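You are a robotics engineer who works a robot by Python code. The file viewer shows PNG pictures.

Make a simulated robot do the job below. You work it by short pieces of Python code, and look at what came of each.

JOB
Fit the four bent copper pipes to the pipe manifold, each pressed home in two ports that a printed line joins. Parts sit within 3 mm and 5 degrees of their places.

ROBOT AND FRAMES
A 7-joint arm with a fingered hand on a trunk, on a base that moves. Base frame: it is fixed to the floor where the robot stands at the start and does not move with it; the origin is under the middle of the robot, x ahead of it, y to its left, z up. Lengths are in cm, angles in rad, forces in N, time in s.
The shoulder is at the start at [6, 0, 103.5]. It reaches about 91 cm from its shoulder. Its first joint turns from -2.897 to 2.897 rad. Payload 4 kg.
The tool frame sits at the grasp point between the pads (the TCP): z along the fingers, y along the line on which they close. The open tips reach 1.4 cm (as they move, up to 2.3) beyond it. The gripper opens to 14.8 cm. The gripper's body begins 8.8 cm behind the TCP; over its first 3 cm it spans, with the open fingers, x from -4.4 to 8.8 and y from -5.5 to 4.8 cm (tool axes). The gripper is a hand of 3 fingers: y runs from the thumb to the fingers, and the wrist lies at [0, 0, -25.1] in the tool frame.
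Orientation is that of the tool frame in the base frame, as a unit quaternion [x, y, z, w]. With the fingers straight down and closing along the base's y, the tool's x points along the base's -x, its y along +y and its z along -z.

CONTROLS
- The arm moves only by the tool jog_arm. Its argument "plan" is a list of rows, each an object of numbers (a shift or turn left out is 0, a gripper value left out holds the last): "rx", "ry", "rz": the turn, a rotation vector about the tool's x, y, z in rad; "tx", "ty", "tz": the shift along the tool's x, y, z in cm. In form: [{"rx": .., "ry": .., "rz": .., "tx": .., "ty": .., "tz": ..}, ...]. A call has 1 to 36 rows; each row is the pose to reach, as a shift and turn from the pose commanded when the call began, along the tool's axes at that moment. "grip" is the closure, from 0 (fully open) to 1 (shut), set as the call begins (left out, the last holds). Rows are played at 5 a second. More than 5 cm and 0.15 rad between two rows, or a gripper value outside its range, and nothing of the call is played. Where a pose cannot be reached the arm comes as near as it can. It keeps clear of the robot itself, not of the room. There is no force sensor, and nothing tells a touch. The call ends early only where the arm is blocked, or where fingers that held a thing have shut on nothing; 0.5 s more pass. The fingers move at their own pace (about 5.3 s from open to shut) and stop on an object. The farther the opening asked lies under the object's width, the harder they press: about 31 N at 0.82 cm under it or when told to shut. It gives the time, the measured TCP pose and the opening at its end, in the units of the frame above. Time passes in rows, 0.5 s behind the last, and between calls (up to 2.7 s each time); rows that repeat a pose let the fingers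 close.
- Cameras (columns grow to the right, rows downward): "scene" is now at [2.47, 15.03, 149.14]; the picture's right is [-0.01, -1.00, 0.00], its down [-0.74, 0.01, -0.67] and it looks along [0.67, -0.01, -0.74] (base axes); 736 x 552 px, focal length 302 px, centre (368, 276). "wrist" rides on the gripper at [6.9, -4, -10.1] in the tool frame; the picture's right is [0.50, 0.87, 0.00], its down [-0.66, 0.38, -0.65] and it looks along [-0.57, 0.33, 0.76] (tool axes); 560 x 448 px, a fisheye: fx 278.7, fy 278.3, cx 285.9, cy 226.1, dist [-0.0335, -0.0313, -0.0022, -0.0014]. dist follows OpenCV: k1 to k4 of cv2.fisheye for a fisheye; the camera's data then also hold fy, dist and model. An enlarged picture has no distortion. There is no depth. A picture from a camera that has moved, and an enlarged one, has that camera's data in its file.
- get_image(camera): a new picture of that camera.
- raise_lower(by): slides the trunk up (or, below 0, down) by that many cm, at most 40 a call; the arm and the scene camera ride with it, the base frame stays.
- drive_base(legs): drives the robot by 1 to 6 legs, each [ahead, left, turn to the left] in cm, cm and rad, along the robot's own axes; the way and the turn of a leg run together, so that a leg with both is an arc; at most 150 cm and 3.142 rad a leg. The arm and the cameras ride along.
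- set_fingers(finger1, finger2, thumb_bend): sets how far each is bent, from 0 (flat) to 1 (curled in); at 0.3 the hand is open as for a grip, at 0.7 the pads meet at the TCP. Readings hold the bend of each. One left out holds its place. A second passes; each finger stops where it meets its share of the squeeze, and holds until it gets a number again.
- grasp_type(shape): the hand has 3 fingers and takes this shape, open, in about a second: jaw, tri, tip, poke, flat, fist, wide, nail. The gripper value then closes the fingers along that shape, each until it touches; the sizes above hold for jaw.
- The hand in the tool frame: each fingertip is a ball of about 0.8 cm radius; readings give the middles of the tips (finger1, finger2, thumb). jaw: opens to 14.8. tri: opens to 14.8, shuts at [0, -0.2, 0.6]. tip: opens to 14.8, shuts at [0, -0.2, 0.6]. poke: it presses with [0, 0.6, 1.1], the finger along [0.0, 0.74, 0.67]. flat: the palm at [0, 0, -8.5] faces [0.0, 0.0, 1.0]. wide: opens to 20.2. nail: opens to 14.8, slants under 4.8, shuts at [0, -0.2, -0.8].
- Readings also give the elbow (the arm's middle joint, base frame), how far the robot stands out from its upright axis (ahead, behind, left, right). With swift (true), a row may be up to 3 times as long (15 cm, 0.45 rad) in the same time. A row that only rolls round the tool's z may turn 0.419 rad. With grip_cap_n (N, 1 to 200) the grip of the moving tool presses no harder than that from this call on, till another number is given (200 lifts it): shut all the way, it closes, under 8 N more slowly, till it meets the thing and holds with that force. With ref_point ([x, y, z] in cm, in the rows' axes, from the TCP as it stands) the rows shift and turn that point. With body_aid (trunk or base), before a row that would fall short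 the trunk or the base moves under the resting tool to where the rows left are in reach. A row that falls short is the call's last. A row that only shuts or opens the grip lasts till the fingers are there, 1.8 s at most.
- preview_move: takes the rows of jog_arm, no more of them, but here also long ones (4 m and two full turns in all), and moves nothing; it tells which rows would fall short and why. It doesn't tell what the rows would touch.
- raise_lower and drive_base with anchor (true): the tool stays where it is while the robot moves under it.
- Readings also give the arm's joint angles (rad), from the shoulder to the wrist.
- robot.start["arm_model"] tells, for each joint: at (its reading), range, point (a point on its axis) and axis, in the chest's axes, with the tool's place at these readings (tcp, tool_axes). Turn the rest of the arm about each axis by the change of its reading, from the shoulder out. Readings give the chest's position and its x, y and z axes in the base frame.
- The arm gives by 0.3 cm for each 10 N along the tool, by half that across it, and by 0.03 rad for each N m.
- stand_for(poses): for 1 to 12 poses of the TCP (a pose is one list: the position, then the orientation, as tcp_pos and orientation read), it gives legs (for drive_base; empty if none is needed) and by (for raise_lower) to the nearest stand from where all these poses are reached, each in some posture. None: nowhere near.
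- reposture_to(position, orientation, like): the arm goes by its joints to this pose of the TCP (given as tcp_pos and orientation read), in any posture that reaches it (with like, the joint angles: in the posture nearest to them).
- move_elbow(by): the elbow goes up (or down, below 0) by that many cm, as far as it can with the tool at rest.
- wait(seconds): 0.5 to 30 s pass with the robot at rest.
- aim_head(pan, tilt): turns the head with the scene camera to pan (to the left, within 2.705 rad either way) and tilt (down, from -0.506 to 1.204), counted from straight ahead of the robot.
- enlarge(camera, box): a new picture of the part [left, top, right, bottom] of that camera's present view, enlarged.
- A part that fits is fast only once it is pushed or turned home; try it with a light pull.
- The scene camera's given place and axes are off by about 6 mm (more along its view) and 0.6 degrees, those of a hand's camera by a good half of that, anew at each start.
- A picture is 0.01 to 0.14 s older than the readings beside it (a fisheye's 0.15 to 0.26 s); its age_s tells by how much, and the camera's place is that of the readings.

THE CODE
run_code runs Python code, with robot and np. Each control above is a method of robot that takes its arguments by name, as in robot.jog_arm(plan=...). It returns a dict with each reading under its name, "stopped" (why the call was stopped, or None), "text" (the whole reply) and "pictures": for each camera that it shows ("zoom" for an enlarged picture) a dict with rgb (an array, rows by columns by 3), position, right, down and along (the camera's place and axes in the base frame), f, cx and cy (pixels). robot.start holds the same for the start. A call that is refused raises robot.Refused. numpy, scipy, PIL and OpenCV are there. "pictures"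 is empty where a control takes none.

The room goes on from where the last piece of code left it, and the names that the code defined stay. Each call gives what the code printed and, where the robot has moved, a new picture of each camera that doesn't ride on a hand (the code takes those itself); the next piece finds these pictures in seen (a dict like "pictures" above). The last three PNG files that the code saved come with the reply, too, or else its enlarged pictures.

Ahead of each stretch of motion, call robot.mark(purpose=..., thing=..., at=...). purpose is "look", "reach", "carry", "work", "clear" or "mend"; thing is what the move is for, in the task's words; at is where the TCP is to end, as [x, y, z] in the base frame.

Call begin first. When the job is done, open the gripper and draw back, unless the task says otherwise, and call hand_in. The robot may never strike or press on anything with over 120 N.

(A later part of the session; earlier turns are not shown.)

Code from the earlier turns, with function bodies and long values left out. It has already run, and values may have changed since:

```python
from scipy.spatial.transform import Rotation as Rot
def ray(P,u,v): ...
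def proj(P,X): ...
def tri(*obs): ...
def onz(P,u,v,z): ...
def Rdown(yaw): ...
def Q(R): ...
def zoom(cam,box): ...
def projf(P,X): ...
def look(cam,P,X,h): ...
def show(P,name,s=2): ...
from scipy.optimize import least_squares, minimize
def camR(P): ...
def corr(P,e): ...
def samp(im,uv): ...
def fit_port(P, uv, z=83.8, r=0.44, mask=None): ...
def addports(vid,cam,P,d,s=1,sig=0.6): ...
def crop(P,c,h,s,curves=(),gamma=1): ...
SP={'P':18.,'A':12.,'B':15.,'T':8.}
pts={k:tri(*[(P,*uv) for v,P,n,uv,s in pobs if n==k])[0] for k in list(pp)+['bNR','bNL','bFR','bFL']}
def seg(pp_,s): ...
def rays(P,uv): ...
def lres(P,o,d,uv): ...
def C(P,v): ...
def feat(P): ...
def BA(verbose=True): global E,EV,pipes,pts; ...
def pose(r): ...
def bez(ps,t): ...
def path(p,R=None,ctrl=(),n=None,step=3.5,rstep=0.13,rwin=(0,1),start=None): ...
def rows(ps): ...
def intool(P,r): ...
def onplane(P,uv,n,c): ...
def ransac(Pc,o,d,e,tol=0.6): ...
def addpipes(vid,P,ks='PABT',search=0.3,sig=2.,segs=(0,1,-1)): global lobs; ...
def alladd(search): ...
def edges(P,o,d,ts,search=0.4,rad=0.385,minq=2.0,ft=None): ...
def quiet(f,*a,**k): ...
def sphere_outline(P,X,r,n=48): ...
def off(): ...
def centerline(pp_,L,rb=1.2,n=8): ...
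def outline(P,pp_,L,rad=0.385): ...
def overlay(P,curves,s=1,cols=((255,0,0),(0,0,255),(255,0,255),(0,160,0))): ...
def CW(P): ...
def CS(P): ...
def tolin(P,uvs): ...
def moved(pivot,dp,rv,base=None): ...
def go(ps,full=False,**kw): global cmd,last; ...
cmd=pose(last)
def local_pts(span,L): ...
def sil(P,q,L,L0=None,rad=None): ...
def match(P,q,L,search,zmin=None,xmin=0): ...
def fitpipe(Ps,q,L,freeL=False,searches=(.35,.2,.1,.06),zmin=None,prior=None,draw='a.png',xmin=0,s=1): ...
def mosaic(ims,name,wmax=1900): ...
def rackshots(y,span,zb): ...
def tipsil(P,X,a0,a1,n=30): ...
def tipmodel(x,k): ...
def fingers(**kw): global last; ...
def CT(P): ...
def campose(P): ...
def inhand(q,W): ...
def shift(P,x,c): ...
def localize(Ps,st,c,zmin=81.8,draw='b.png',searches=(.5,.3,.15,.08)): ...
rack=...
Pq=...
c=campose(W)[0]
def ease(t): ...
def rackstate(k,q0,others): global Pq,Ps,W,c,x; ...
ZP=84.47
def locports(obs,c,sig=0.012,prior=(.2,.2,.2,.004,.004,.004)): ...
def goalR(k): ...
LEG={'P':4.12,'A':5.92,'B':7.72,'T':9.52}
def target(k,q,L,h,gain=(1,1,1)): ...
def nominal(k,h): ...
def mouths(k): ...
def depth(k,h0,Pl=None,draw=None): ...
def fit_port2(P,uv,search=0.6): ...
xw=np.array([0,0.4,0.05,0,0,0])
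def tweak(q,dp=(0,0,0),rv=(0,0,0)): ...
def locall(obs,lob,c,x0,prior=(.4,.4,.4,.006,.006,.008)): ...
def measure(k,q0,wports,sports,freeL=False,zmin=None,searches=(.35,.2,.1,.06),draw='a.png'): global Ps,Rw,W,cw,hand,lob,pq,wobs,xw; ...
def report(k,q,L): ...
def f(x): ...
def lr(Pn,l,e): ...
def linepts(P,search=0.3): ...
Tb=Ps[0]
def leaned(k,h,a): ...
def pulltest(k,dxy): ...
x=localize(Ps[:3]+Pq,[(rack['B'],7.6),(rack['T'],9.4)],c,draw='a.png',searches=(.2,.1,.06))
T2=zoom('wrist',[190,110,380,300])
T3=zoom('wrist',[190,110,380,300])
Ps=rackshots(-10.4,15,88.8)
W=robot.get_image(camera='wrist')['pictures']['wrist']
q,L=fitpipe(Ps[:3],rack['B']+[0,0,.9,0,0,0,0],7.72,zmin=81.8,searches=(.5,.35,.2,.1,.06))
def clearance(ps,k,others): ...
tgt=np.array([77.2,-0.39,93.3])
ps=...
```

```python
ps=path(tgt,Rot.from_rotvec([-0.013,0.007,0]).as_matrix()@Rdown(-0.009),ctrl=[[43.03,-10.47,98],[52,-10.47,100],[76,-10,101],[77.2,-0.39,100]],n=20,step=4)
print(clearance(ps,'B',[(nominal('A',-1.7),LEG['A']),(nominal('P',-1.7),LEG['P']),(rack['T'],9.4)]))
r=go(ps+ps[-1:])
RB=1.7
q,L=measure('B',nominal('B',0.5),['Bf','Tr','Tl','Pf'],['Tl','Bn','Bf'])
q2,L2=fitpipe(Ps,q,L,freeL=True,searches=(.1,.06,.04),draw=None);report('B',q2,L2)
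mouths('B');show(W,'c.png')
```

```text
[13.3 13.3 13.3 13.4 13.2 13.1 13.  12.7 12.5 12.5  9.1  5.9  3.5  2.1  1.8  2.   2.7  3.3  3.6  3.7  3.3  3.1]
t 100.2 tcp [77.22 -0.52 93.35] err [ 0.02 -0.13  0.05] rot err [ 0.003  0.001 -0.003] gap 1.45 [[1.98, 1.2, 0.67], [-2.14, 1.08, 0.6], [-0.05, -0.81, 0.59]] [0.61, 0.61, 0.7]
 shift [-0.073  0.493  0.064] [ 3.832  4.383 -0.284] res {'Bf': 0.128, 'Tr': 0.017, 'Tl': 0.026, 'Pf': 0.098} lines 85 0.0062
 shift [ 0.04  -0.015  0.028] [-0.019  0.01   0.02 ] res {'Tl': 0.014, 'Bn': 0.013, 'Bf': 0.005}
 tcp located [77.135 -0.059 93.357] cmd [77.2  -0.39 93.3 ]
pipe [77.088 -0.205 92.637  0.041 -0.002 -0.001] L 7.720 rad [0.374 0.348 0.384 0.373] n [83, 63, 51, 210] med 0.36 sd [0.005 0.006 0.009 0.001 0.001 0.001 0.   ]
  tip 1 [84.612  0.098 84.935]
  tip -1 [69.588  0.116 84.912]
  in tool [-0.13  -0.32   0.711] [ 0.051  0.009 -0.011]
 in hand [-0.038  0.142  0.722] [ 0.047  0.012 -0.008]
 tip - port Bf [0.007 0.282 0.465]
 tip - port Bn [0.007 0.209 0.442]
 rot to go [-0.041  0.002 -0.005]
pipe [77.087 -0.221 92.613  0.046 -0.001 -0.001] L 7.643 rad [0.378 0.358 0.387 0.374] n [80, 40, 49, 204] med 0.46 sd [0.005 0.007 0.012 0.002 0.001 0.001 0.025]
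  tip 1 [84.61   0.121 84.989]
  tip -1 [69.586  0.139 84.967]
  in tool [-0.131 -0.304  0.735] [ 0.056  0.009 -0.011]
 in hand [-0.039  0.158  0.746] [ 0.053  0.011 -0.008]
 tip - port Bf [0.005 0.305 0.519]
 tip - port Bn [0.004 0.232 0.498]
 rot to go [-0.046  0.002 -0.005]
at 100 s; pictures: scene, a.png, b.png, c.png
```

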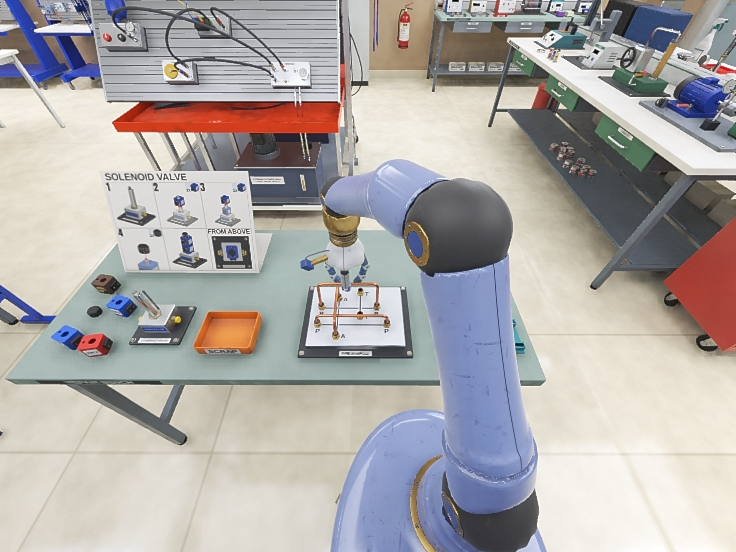

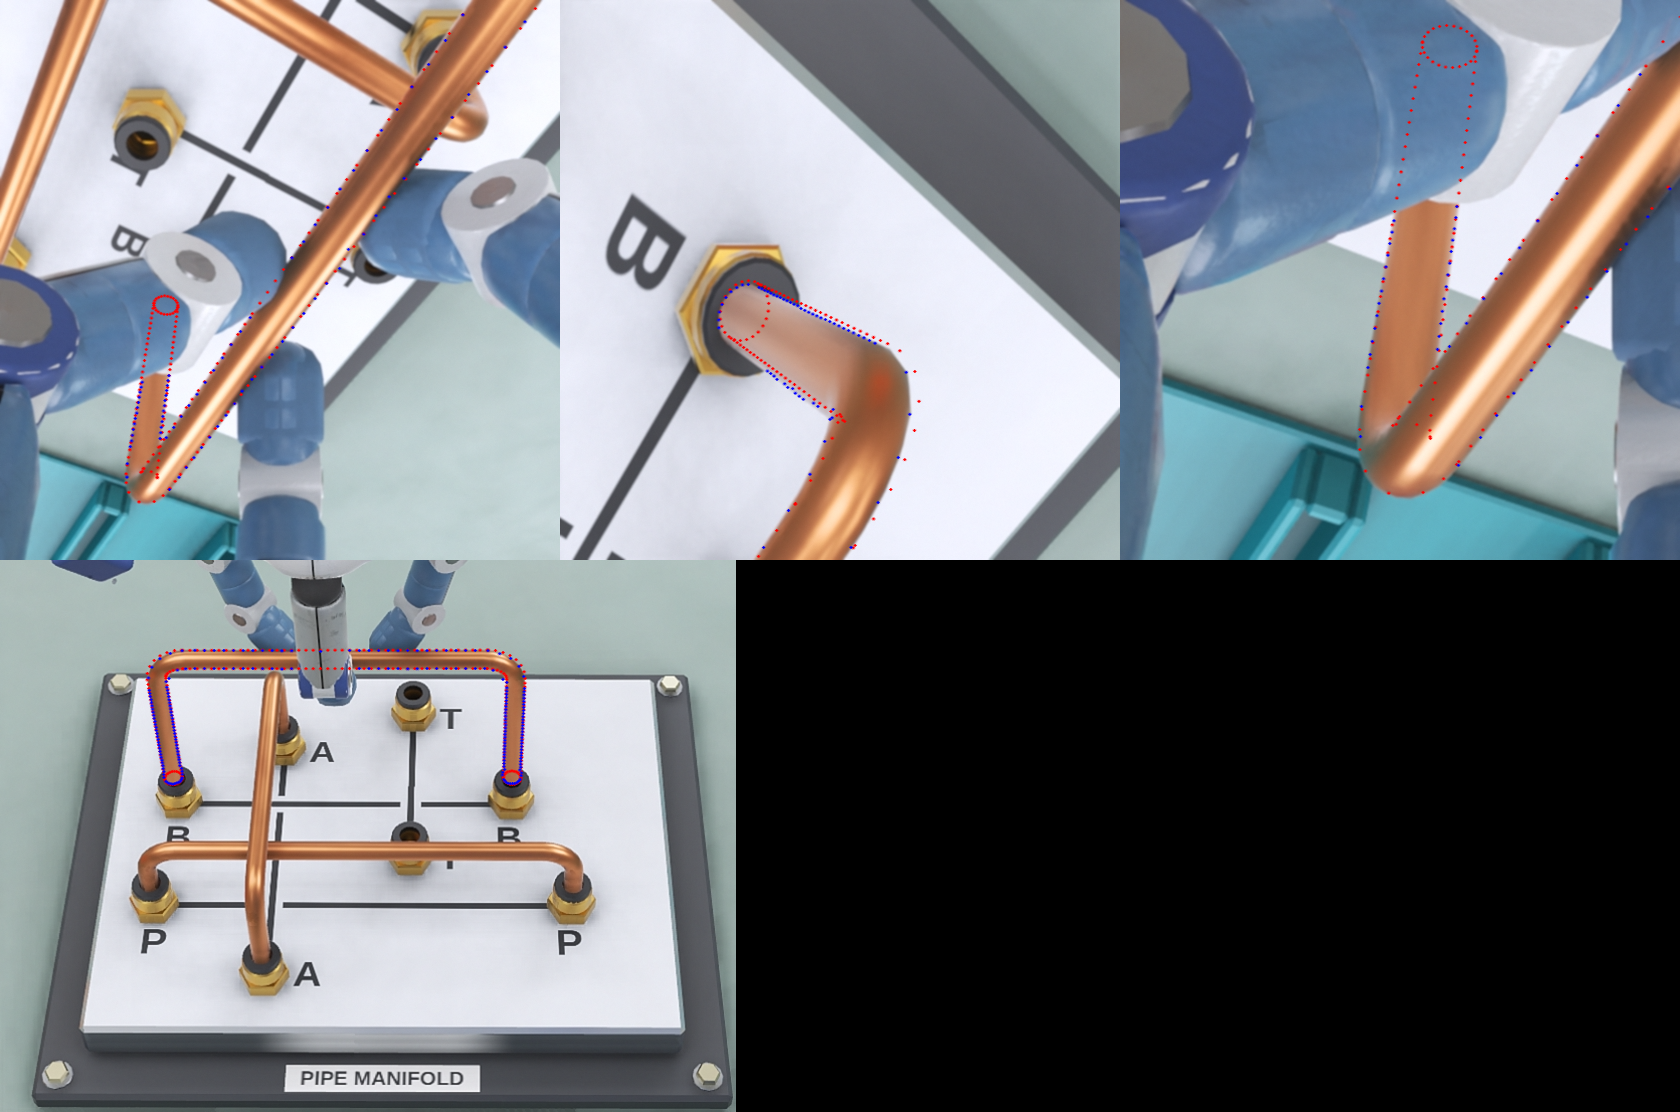

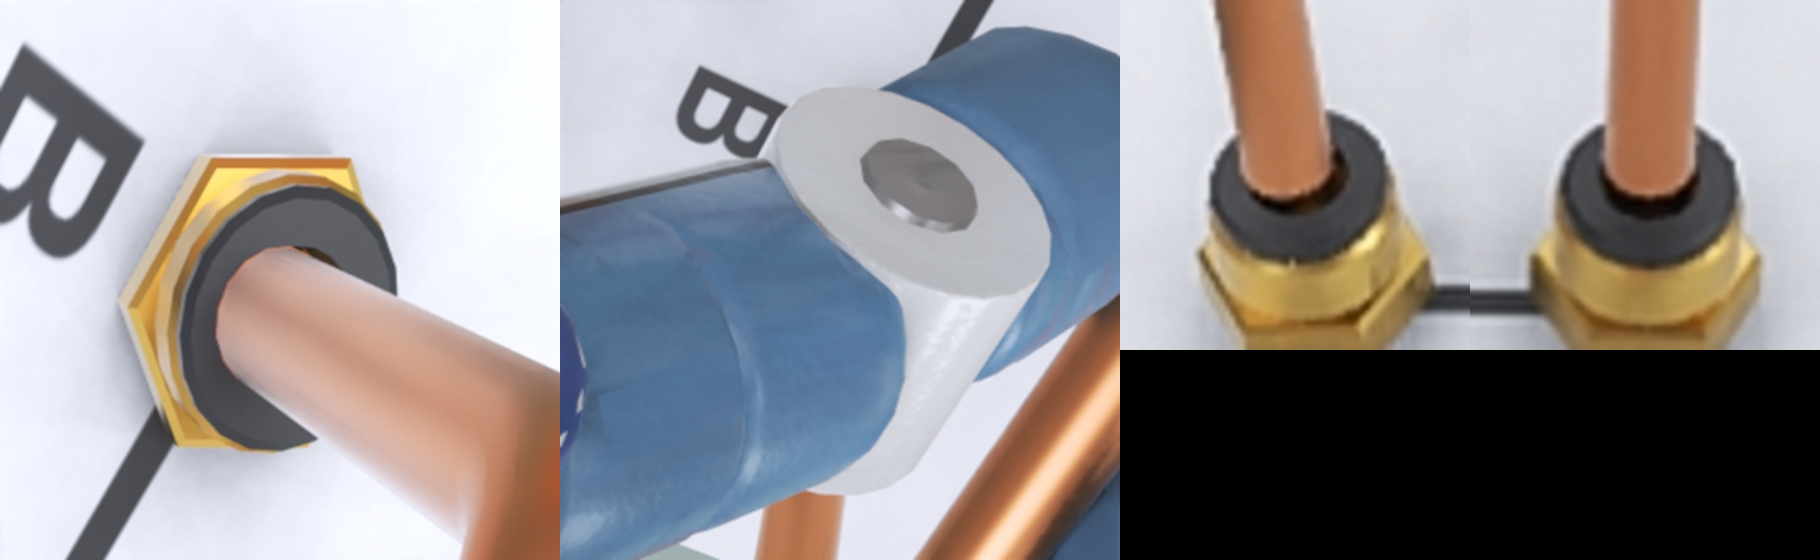

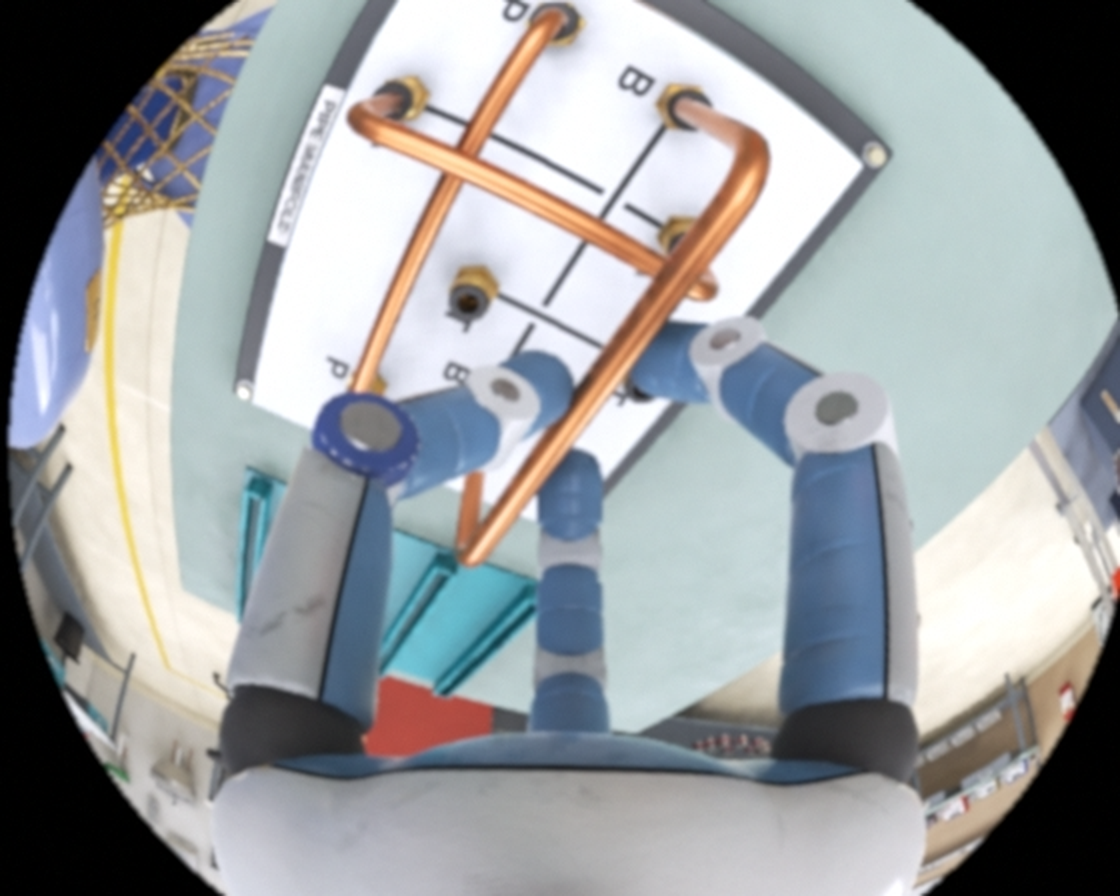

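```python
mosaic(pq,'b.png')
Pw=[CW(zoom('wrist',b_)) for b_ in ([165,15,285,135],[230,70,380,220],[150,100,270,220])]
inst=[(nominal('A',-1.70),LEG['A']),(nominal('P',-1.69),LEG['P'])]
def locfull(obs,lob,Pw,inst,c,x,lsig=0.08):
    for se in(.15,.08):
        ms=[(P,q_,L_,match(shift(P,x,c),q_,L_,se,ZP+.2)) for P in Pw for q_,L_ in inst]
        def f(x):
            r=[x/(.4,.4,.4,.008,.008,.008)]
            for P,k,uv,sg in obs:
                o,d=ray(shift(P,x,c),*uv);r.append(np.cross(pts[k]-o,d)/sg)
            for P,l in lob:
                Pn=shift(P,x,c)
                if not l:continue
                A=np.array([a for a,_,_ in l]);D=np.array([d for _,d,_ in l]);V=rays(Pn,np.array([u for _,_,u in l]))
                N=np.cross(D,V);N/=np.linalg.norm(N,axis=1)[:,None];r.append(((A-Pn['position'])*N).sum(1)/lsig)
            for P,q_,L_,m in ms:
                if len(m):
                    Pn=shift(P,x,c);X=sil(Pn,q_,L_)[0][m[:,0].astype(int)]
                    r.append(((proj(Pn,X)-m[:,1:3])*m[:,3:5]).sum(1)/m[:,5]/np.where(m[:,6]==1,0.3,0.08))
            return np.concatenate(r)
        res=least_squares(f,x,loss='soft_l1',x_scale=[1,1,1,.05,.05,.05]);x=res.x
    n=6+3*len(obs)
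    print(' shift',x[:3],x[3:]*1000,'res',{o[1]:round(float(v*o[3]),3) for o,v in zip(obs,np.linalg.norm(res.fun[6:n].reshape(-1,3),axis=1))})
    return x
def unshift(P,x,c):
    D=Rot.from_rotvec(x[3:6]).as_matrix().T;Pn=dict(P);Pn['position']=c+D@(P['position']-x[:3]-c)
    for k in('right','down','along'):Pn[k]=D@P[k]
    return Pn
def refine(k,q,zmin=None,freeL=False):
    global Ps,xw,hand
    Pw=[CW(zoom('wrist',b_)) for b_ in ([165,15,285,135],[230,70,380,220],[150,100,270,220],[290,140,420,270])]
    x2=locfull(wobs,lob,Pw,inst,cw,xw)
    Ps=[shift(unshift(P,xw,cw),x2,cw) for P in Ps[:3]]+Ps[3:];xw=x2;hand=(cw+xw[:3],Rot.from_rotvec(xw[3:]).as_matrix()@Rw)
    print(' tcp located',hand[0])
    q,L=fitpipe(Ps,q,LEG[k],freeL=freeL,zmin=zmin,searches=(.15,.1,.06));report(k,q,L);return q,L
locports([o[:3] for o in wobs],cw,sig=0.02,prior=(.4,.4,.4,.008,.008,.008))
q,L=refine('B',q)
```

```text
shift [-0.145  0.458  0.069] [ 3.202 -4.324 -5.016] res {'Bf': 0.042, 'Tr': 0.011, 'Tl': 0.037, 'Pf': 0.099}
 shift [-0.099  0.554  0.052] [-2.505  1.775 -0.599] res {'Bf': 0.13, 'Tr': 0.023, 'Tl': 0.008, 'Pf': 0.097}
 tcp located [77.109  0.003 93.345]
pipe [77.073 -0.126 92.712  0.033 -0.003  0.   ] L 7.720 rad [0.374 0.338 0.384 0.375] n [81, 57, 52, 210] med 0.34 sd [0.006 0.005 0.008 0.001 0.001 0.001 0.   ]
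  tip 1 [84.61   0.127 85.021]
  tip -1 [69.586  0.127 84.972]
  in tool [-0.147 -0.398  0.635] [ 0.043  0.011 -0.012]
 in hand [-0.03   0.121  0.635] [ 0.046  0.011 -0.009]
 tip - port Bf [0.005 0.311 0.551]
 tip - port Bn [0.005 0.219 0.502]
 rot to go [-0.033  0.003 -0.006]
at 100 s; pictures: b.png, a.png
```

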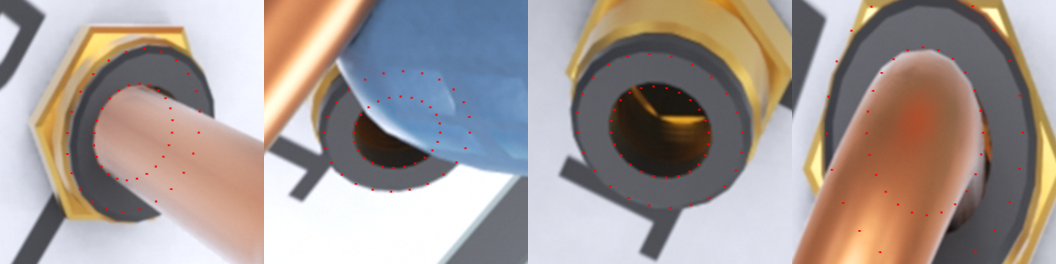

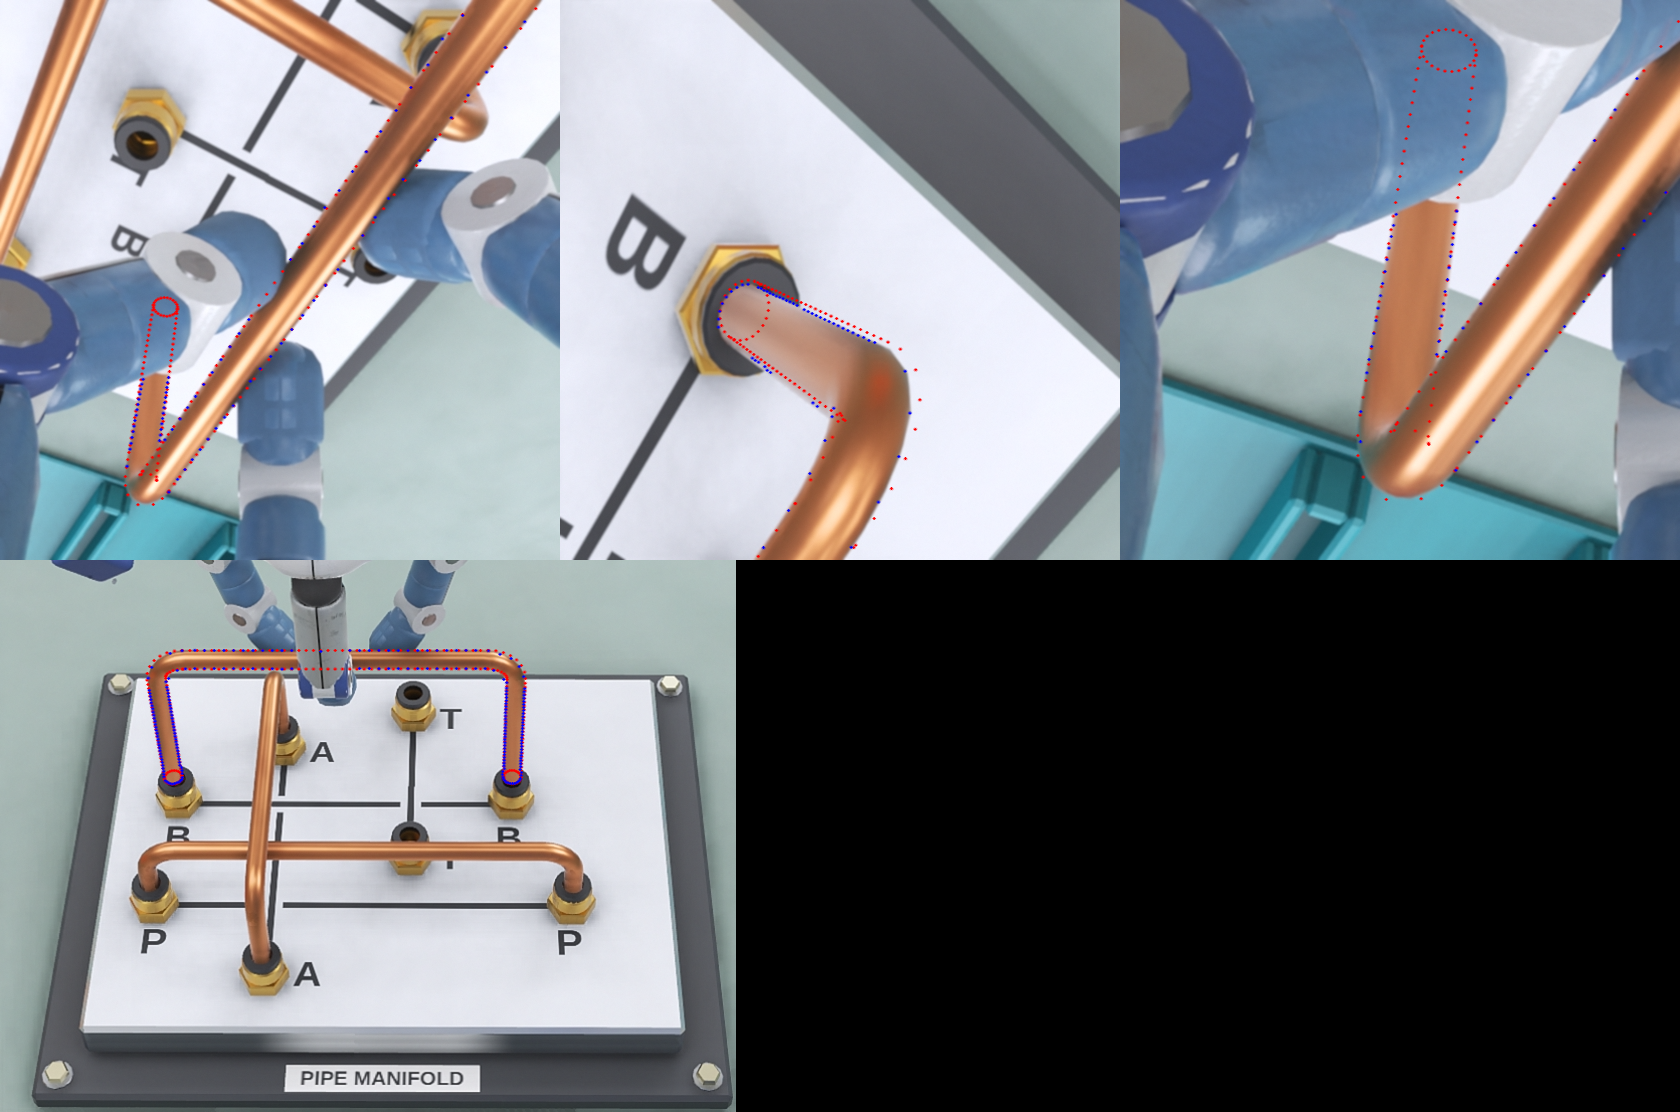

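```python
p1,Rr=target('B',q,L,0.18);print(p1)
ps=path(p1,Rr,n=4);r=go(ps+ps[-1:])
q,L=quiet(measure,'B',nominal('B',0.18),['Tr','Tl'],['Tl','Tr'],searches=(.2,.1,.06))
q,L=refine('B',q);mouths('B')
```

```text
[77.224 -0.381 92.953]
t 101.5 tcp [77.21 -0.46 92.86] err [-0.014 -0.079 -0.093] rot err [-0.     0.008 -0.003] gap 1.45 [[1.98, 1.2, 0.67], [-2.14, 1.08, 0.6], [-0.05, -0.81, 0.59]] [0.61, 0.61, 0.7]
 shift [0.05  0.498 0.039] [-3.699  1.061  1.333] res {'Tr': 0.018, 'Tl': 0.011}
 tcp located [77.156  0.016 92.995]
pipe [77.061 -0.162 92.29   0.005  0.005 -0.008] L 7.720 rad [0.376 0.395 0.386 0.374] n [83, 76, 52, 208] med 0.45 sd [0.005 0.005 0.009 0.001 0.001 0.001 0.   ]
  tip 1 [84.536 -0.182 84.534]
  tip -1 [69.514 -0.061 84.605]
  in tool [-0.144 -0.321  0.559] [ 0.051  0.013 -0.01 ]
 in hand [-0.08   0.146  0.714] [ 0.052  0.011 -0.008]
 tip - port Bf [-0.069  0.001  0.064]
 tip - port Bn [-0.068  0.032  0.135]
 rot to go [-0.005 -0.005  0.002]
at 102 s; pictures: scene, a.png, b.png
```

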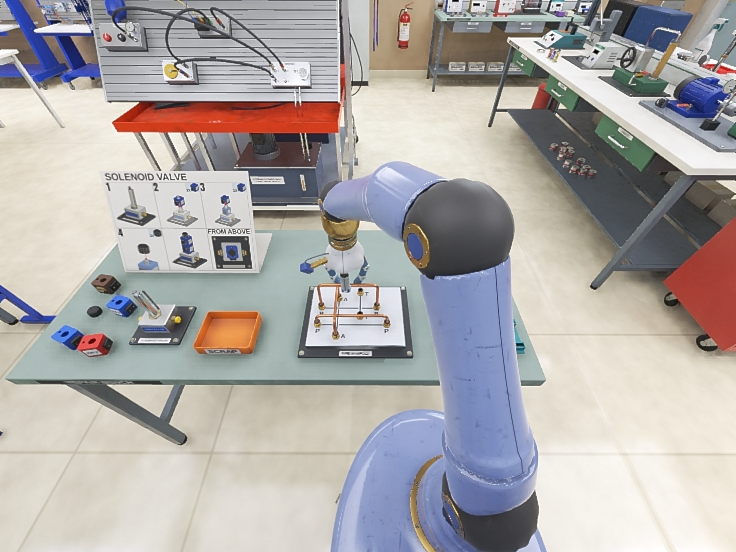

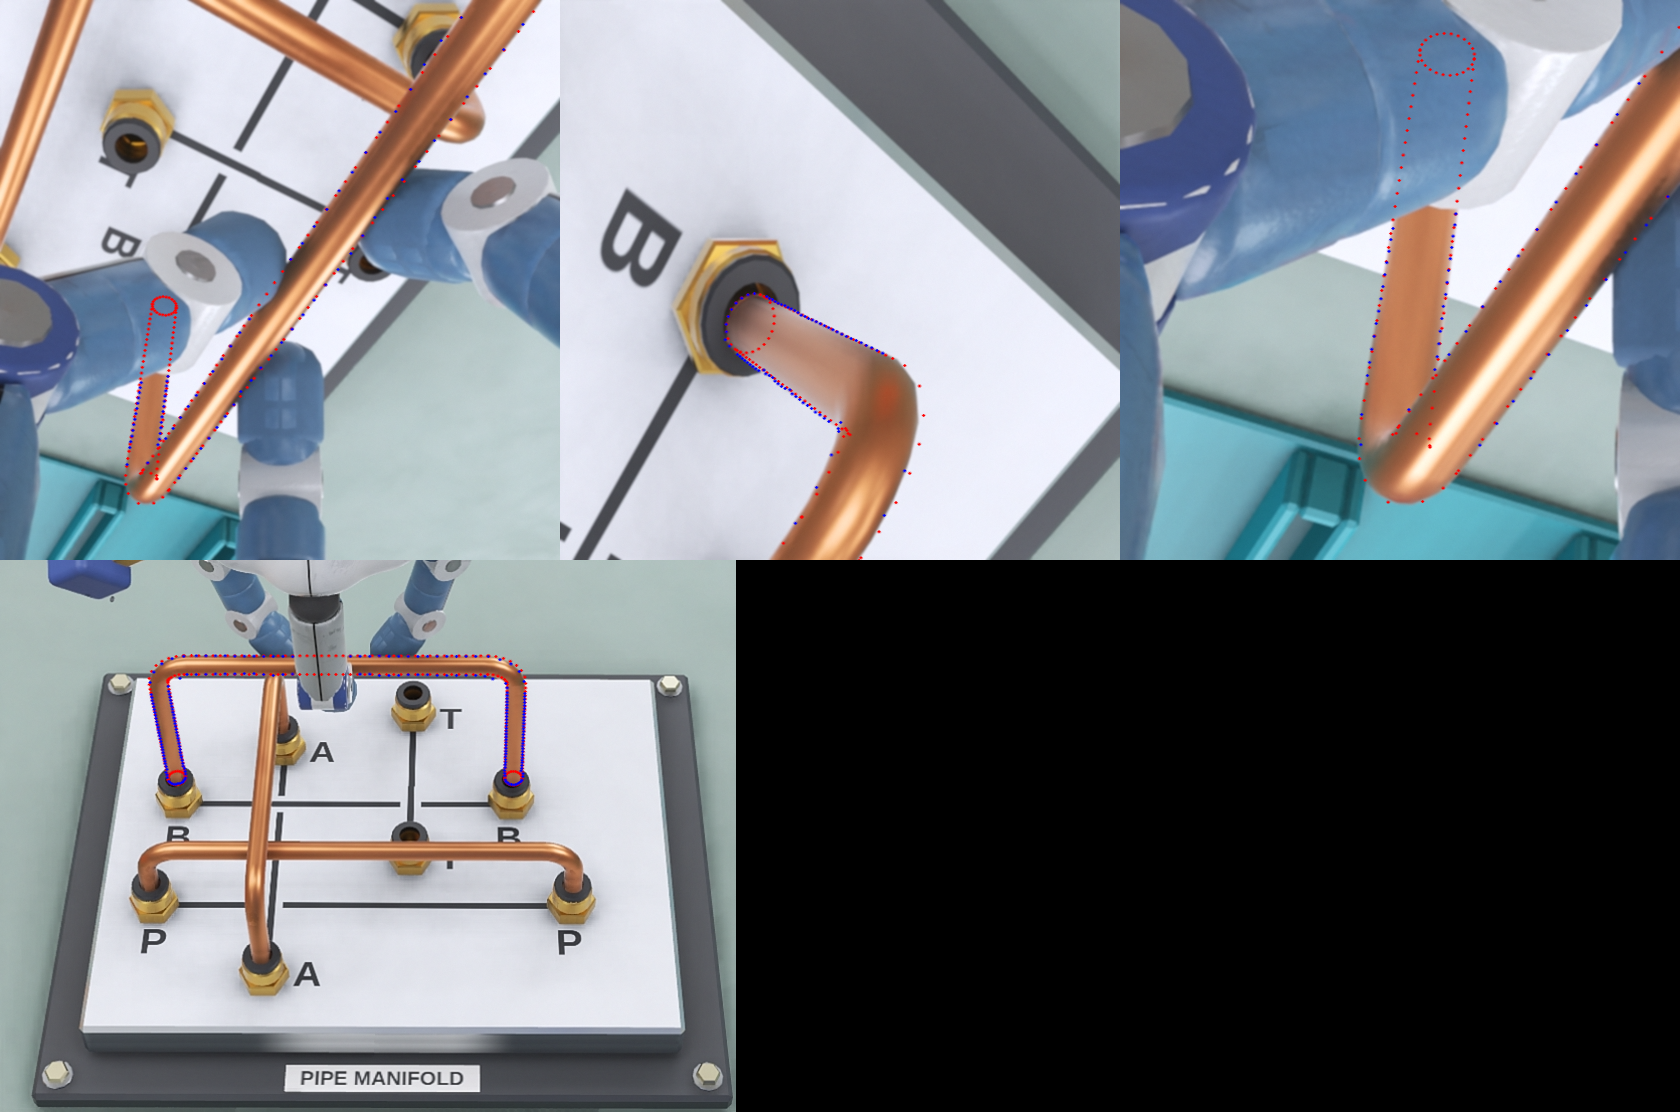

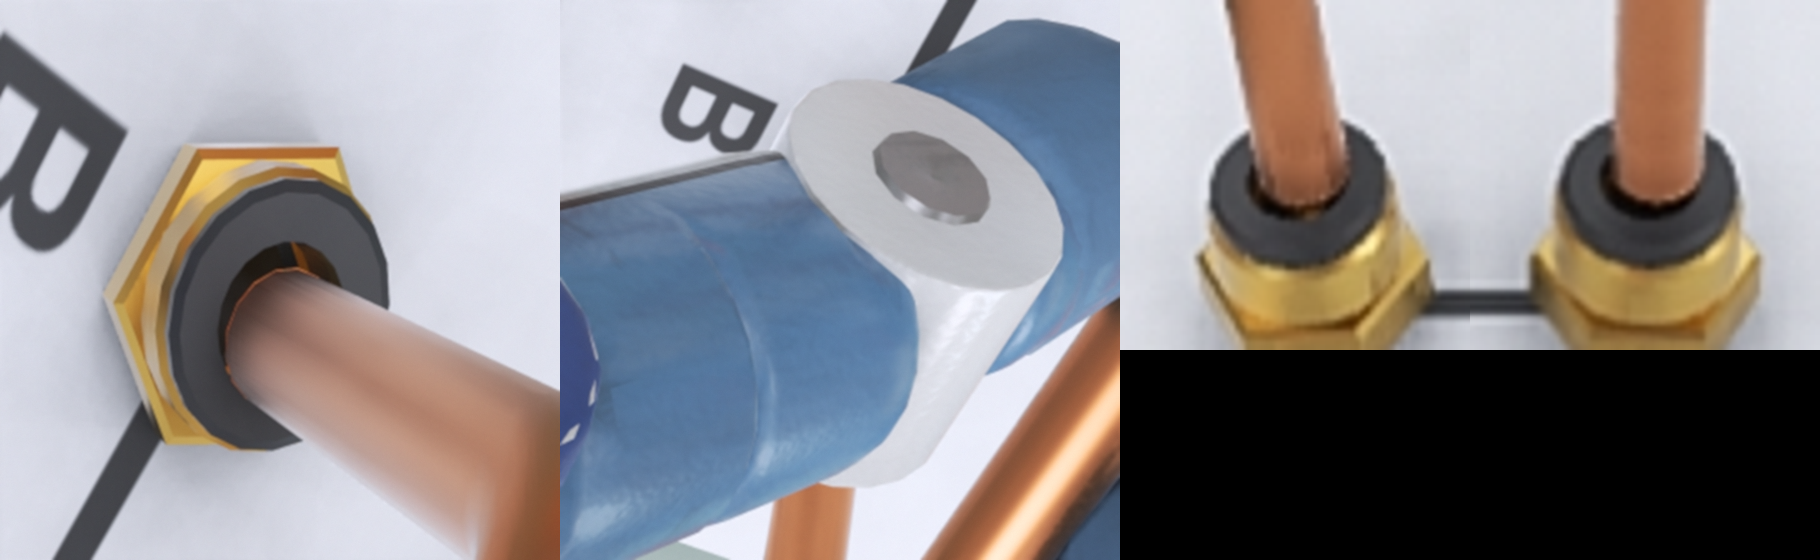

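```python
b=cmd[0].copy();Tb=Ps[0]
ps=[(b+d_,cmd[1]) for d_ in ([0.06,0,0],[0.06,-0.005,-0.08],[0.06,-0.005,-0.25],[0.06,-0.005,-0.45],[0.06,-0.005,-0.55])]
r=go(ps)
Tc=zoom('wrist',[190,110,380,300]);depth('B',-0.4,draw='b.png')
mosaic([Tc['rgb'],Tb['rgb']//2+Tc['rgb']//2,look('wrist',robot.get_image(camera='wrist')['pictures']['wrist'],pts['Bf']-xw[:3],20)['rgb']],'a.png')
```

```text
t 102.7 tcp [77.22 -0.51 92.4 ] err [-0.064 -0.124 -0.003] rot err [ 0.002  0.006 -0.003] gap 1.44 [[1.98, 1.2, 0.67], [-2.1, 1.06, 0.75], [-0.05, -0.81, 0.59]] [0.61, 0.61, 0.7]
depth B [0.449, 0.357] [77.176 -0.138 91.787  0.     0.006 -0.006]
at 103 s; pictures: scene, b.png, a.png
```

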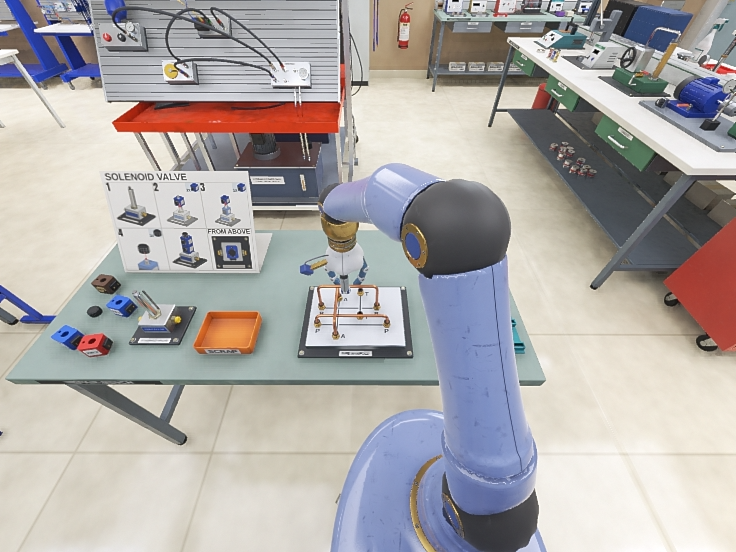

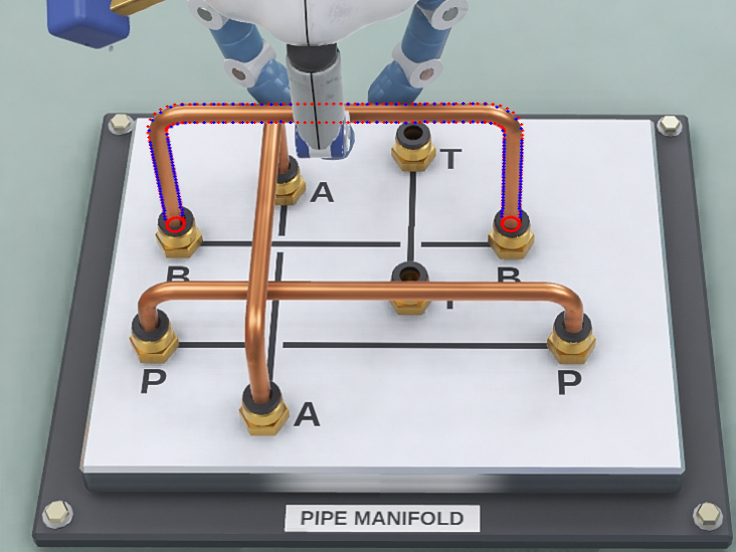

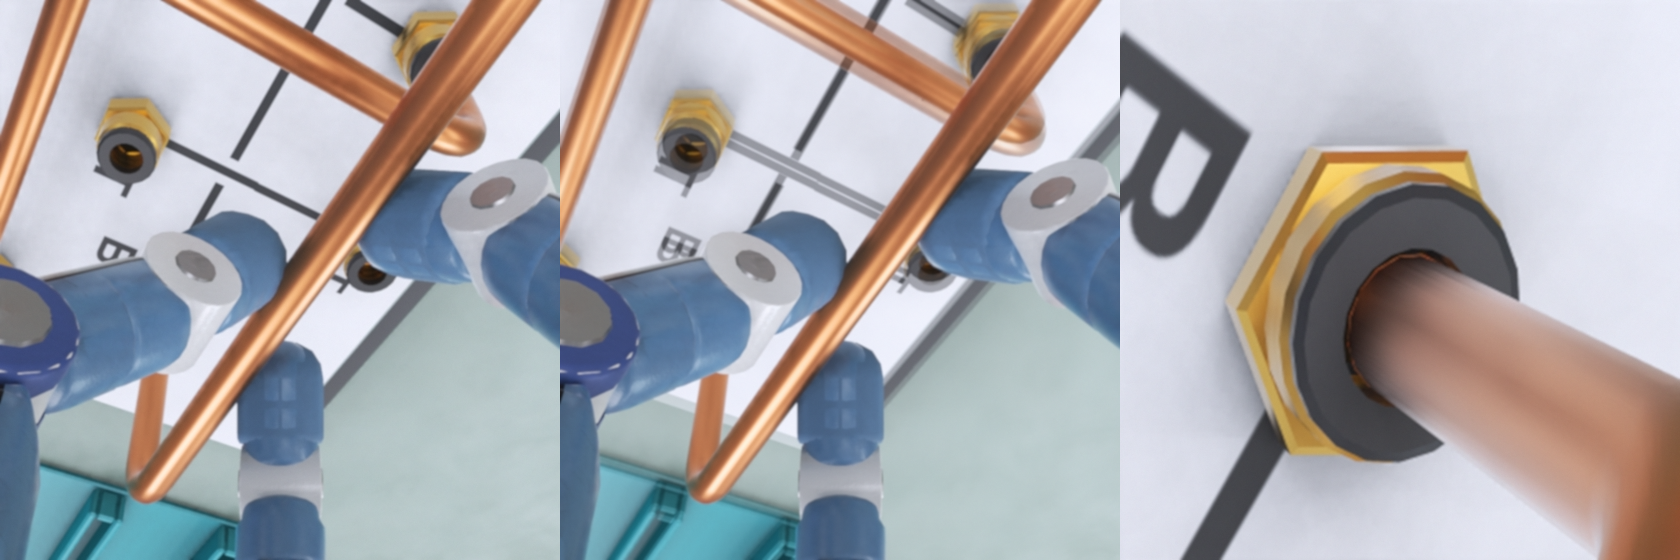

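```python
r=go(path(cmd[0]+[-0.04,0.01,-1.05],n=4))
depth('B',-1.45)
robot.mark(purpose='work',thing='press the 15 cm pipe home in the B ports',at=[77.15,-0.7,91.6])
fingers(finger1=0.59,finger2=0.59,thumb_bend=0.65)
ps=path(np.array([77.17,-0.70,92.55]),Rdown(-0.006),ctrl=[cmd[0]+[0,0,1.3]],n=4)
r=go(ps,grip_cap_n=200)
fingers(finger1=0.70,finger2=0.70,thumb_bend=0.70)
def findlean(k,wp,sp):
    quiet(measure,k,nominal(k,-1.47),wp,sp,zmin=ZP+.1,searches=(.1,),draw=None)
    sc_=[(sum(len(match(P,leaned(k,-1.47,a),LEG[k],0.05,ZP+.1)) for P in Ps),a) for a in np.arange(-.07,.071,.01)]
    print(sc_);return refine(k,leaned(k,-1.47,max(sc_)[1]),zmin=ZP+.1)
q,L=findlean('B',['Tr','Tl'],['Tl','Tr'])
```

```text
t 103.7 tcp [77.21 -0.42 91.54] err [-0.034 -0.044  0.187] rot err [-0.     0.006 -0.003] gap 1.44 [[1.98, 1.2, 0.67], [-2.1, 1.06, 0.75], [-0.05, -0.81, 0.59]] [0.61, 0.61, 0.7]
depth B [1.462, 1.396] [77.151 -0.138 90.761  0.     0.004 -0.006]
t 104.8 None tcp [77.21, -0.4, 91.57] gap 2.51 [[2.53, 1.39, 0.67], [-2.33, 1.4, 0.6], [-0.01, -1.6, 0.59]] [0.59, 0.59, 0.65] fingers
t 106.0 tcp [77.2  -0.72 92.77] err [ 0.03 -0.02  0.22] rot err [ 0.     0.006 -0.002] gap 2.51 [[2.53, 1.39, 0.67], [-2.41, 1.35, 0.59], [-0.01, -1.6, 0.59]] [0.59, 0.59, 0.65]
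t 107.3 None tcp [77.02, -0.76, 92.64] gap 0.02 [[0.7, 0.44, 0.63], [-0.68, 0.2, 0.58], [-0.05, -0.93, 0.62]] [0.7, 0.7, 0.7] fingers
[(190, np.float64(-0.07)), (201, np.float64(-0.060000000000000005)), (210, np.float64(-0.05)), (207, np.float64(-0.04)), (212, np.float64(-0.03)), (167, np.float64(-0.019999999999999997)), (109, np.float64(-0.009999999999999995)), (117, np.float64(0.0)), (115, np.float64(0.010000000000000009)), (127, np.float64(0.020000000000000018)), (119, np.float64(0.030000000000000013)), (129, np.float64(0.04000000000000001)), (139, np.float64(0.05000000000000002)), (116, np.float64(0.060000000000000026)), (99, np.float64(0.07))]
 shift [ 0.103  0.502 -0.028] [-5.649  0.619  2.202] res {'Tl': 0.011}
 tcp located [77.118 -0.321 92.616]
pipe [77.13   0.032 90.445 -0.009 -0.002 -0.004] L 7.720 rad [0.385 0.382 0.393 0.376] n [37, 47, 16, 148] med 0.44 sd [0.008 0.007 0.012 0.005 0.002 0.001 0.   ]
  tip 1 [84.659 -0.07  82.743]
  tip -1 [69.636 -0.004 82.708]
  in tool [ 0.117 -0.798  2.192] [-0.007  0.008 -0.004]
 in hand [ 0.027 -0.367  2.168] [-0.002  0.01  -0.002]
 tip - port Bf [ 0.054  0.113 -1.727]
 tip - port Bn [ 0.054  0.088 -1.761]
 rot to go [ 0.009  0.002 -0.002]
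at 107 s; pictures: scene, a.png
```

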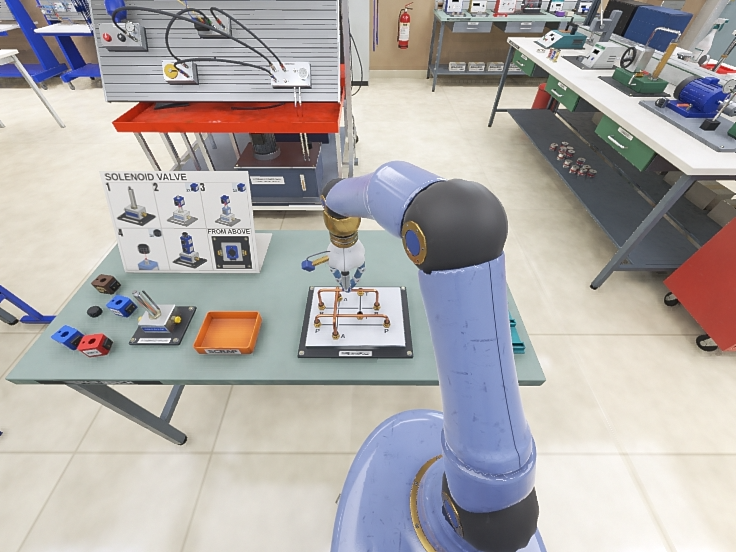

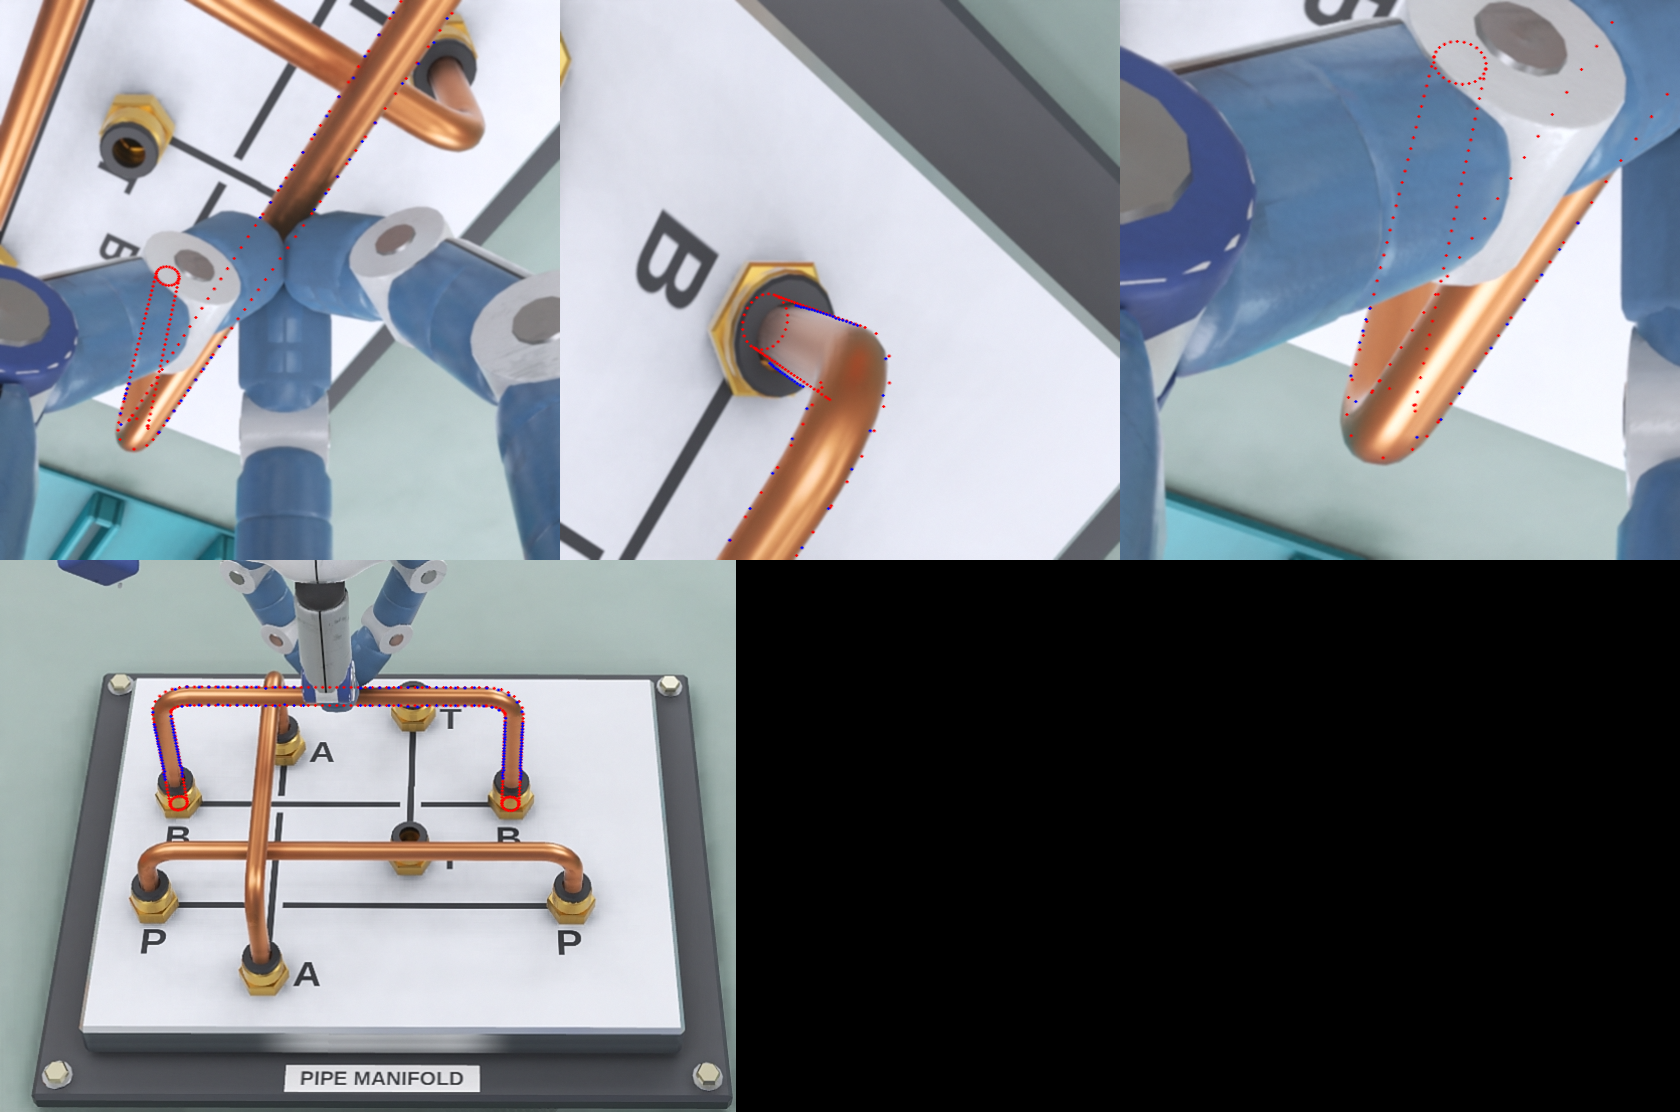

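```python
b=cmd[0].copy()
ps=[(b+d_,cmd[1]) for d_ in ([0,0.06,-0.15],[0,0.04,-0.35],[0,-0.06,-0.5],[0,-0.08,-0.8],[0,-0.08,-1.12],[0,-0.08,-1.28])]
r=go(ps+ps[-1:])
q,L=quiet(measure,'B',nominal('B',-1.68),['Tl'],['Tl'],zmin=ZP+0.1,searches=(.2,.1,.06))
q,L=refine('B',q,zmin=ZP+.1);depth('B',-1.68);
```

```text
t 109.2 tcp [77.02 -0.78 92.05] err [-0.15 -0.    0.78] rot err [-0.004  0.002 -0.004] gap 0.02 [[0.71, 0.53, 0.58], [-0.8, 0.51, 0.61], [-0.04, -0.73, 0.5]] [0.7, 0.7, 0.69]
 shift [0.003 0.573 0.002] [-6.221  1.349  2.15 ] res {'Tl': 0.009}
 tcp located [77.117 -0.402 92.037]
pipe [77.096 -0.113 90.511 -0.007  0.001 -0.006] L 7.720 rad [0.376 0.407 0.384 0.373] n [51, 47, 29, 150] med 0.33 sd [0.007 0.007 0.012 0.003 0.001 0.001 0.   ]
  tip 1 [84.602 -0.214 82.786]
  tip -1 [69.579 -0.122 82.795]
  in tool [ 0.072 -0.674  1.537] [-0.003  0.001 -0.004]
 in hand [-0.015 -0.301  1.524] [ 0.     0.005 -0.   ]
 tip - port Bf [-0.003 -0.03  -1.684]
 tip - port Bn [-0.003 -0.029 -1.674]
 rot to go [ 0.007 -0.001  0.   ]
depth B [1.684, 1.686] [77.125 -0.14  90.505 -0.    -0.    -0.006]
at 109 s; pictures: scene, a.png
```

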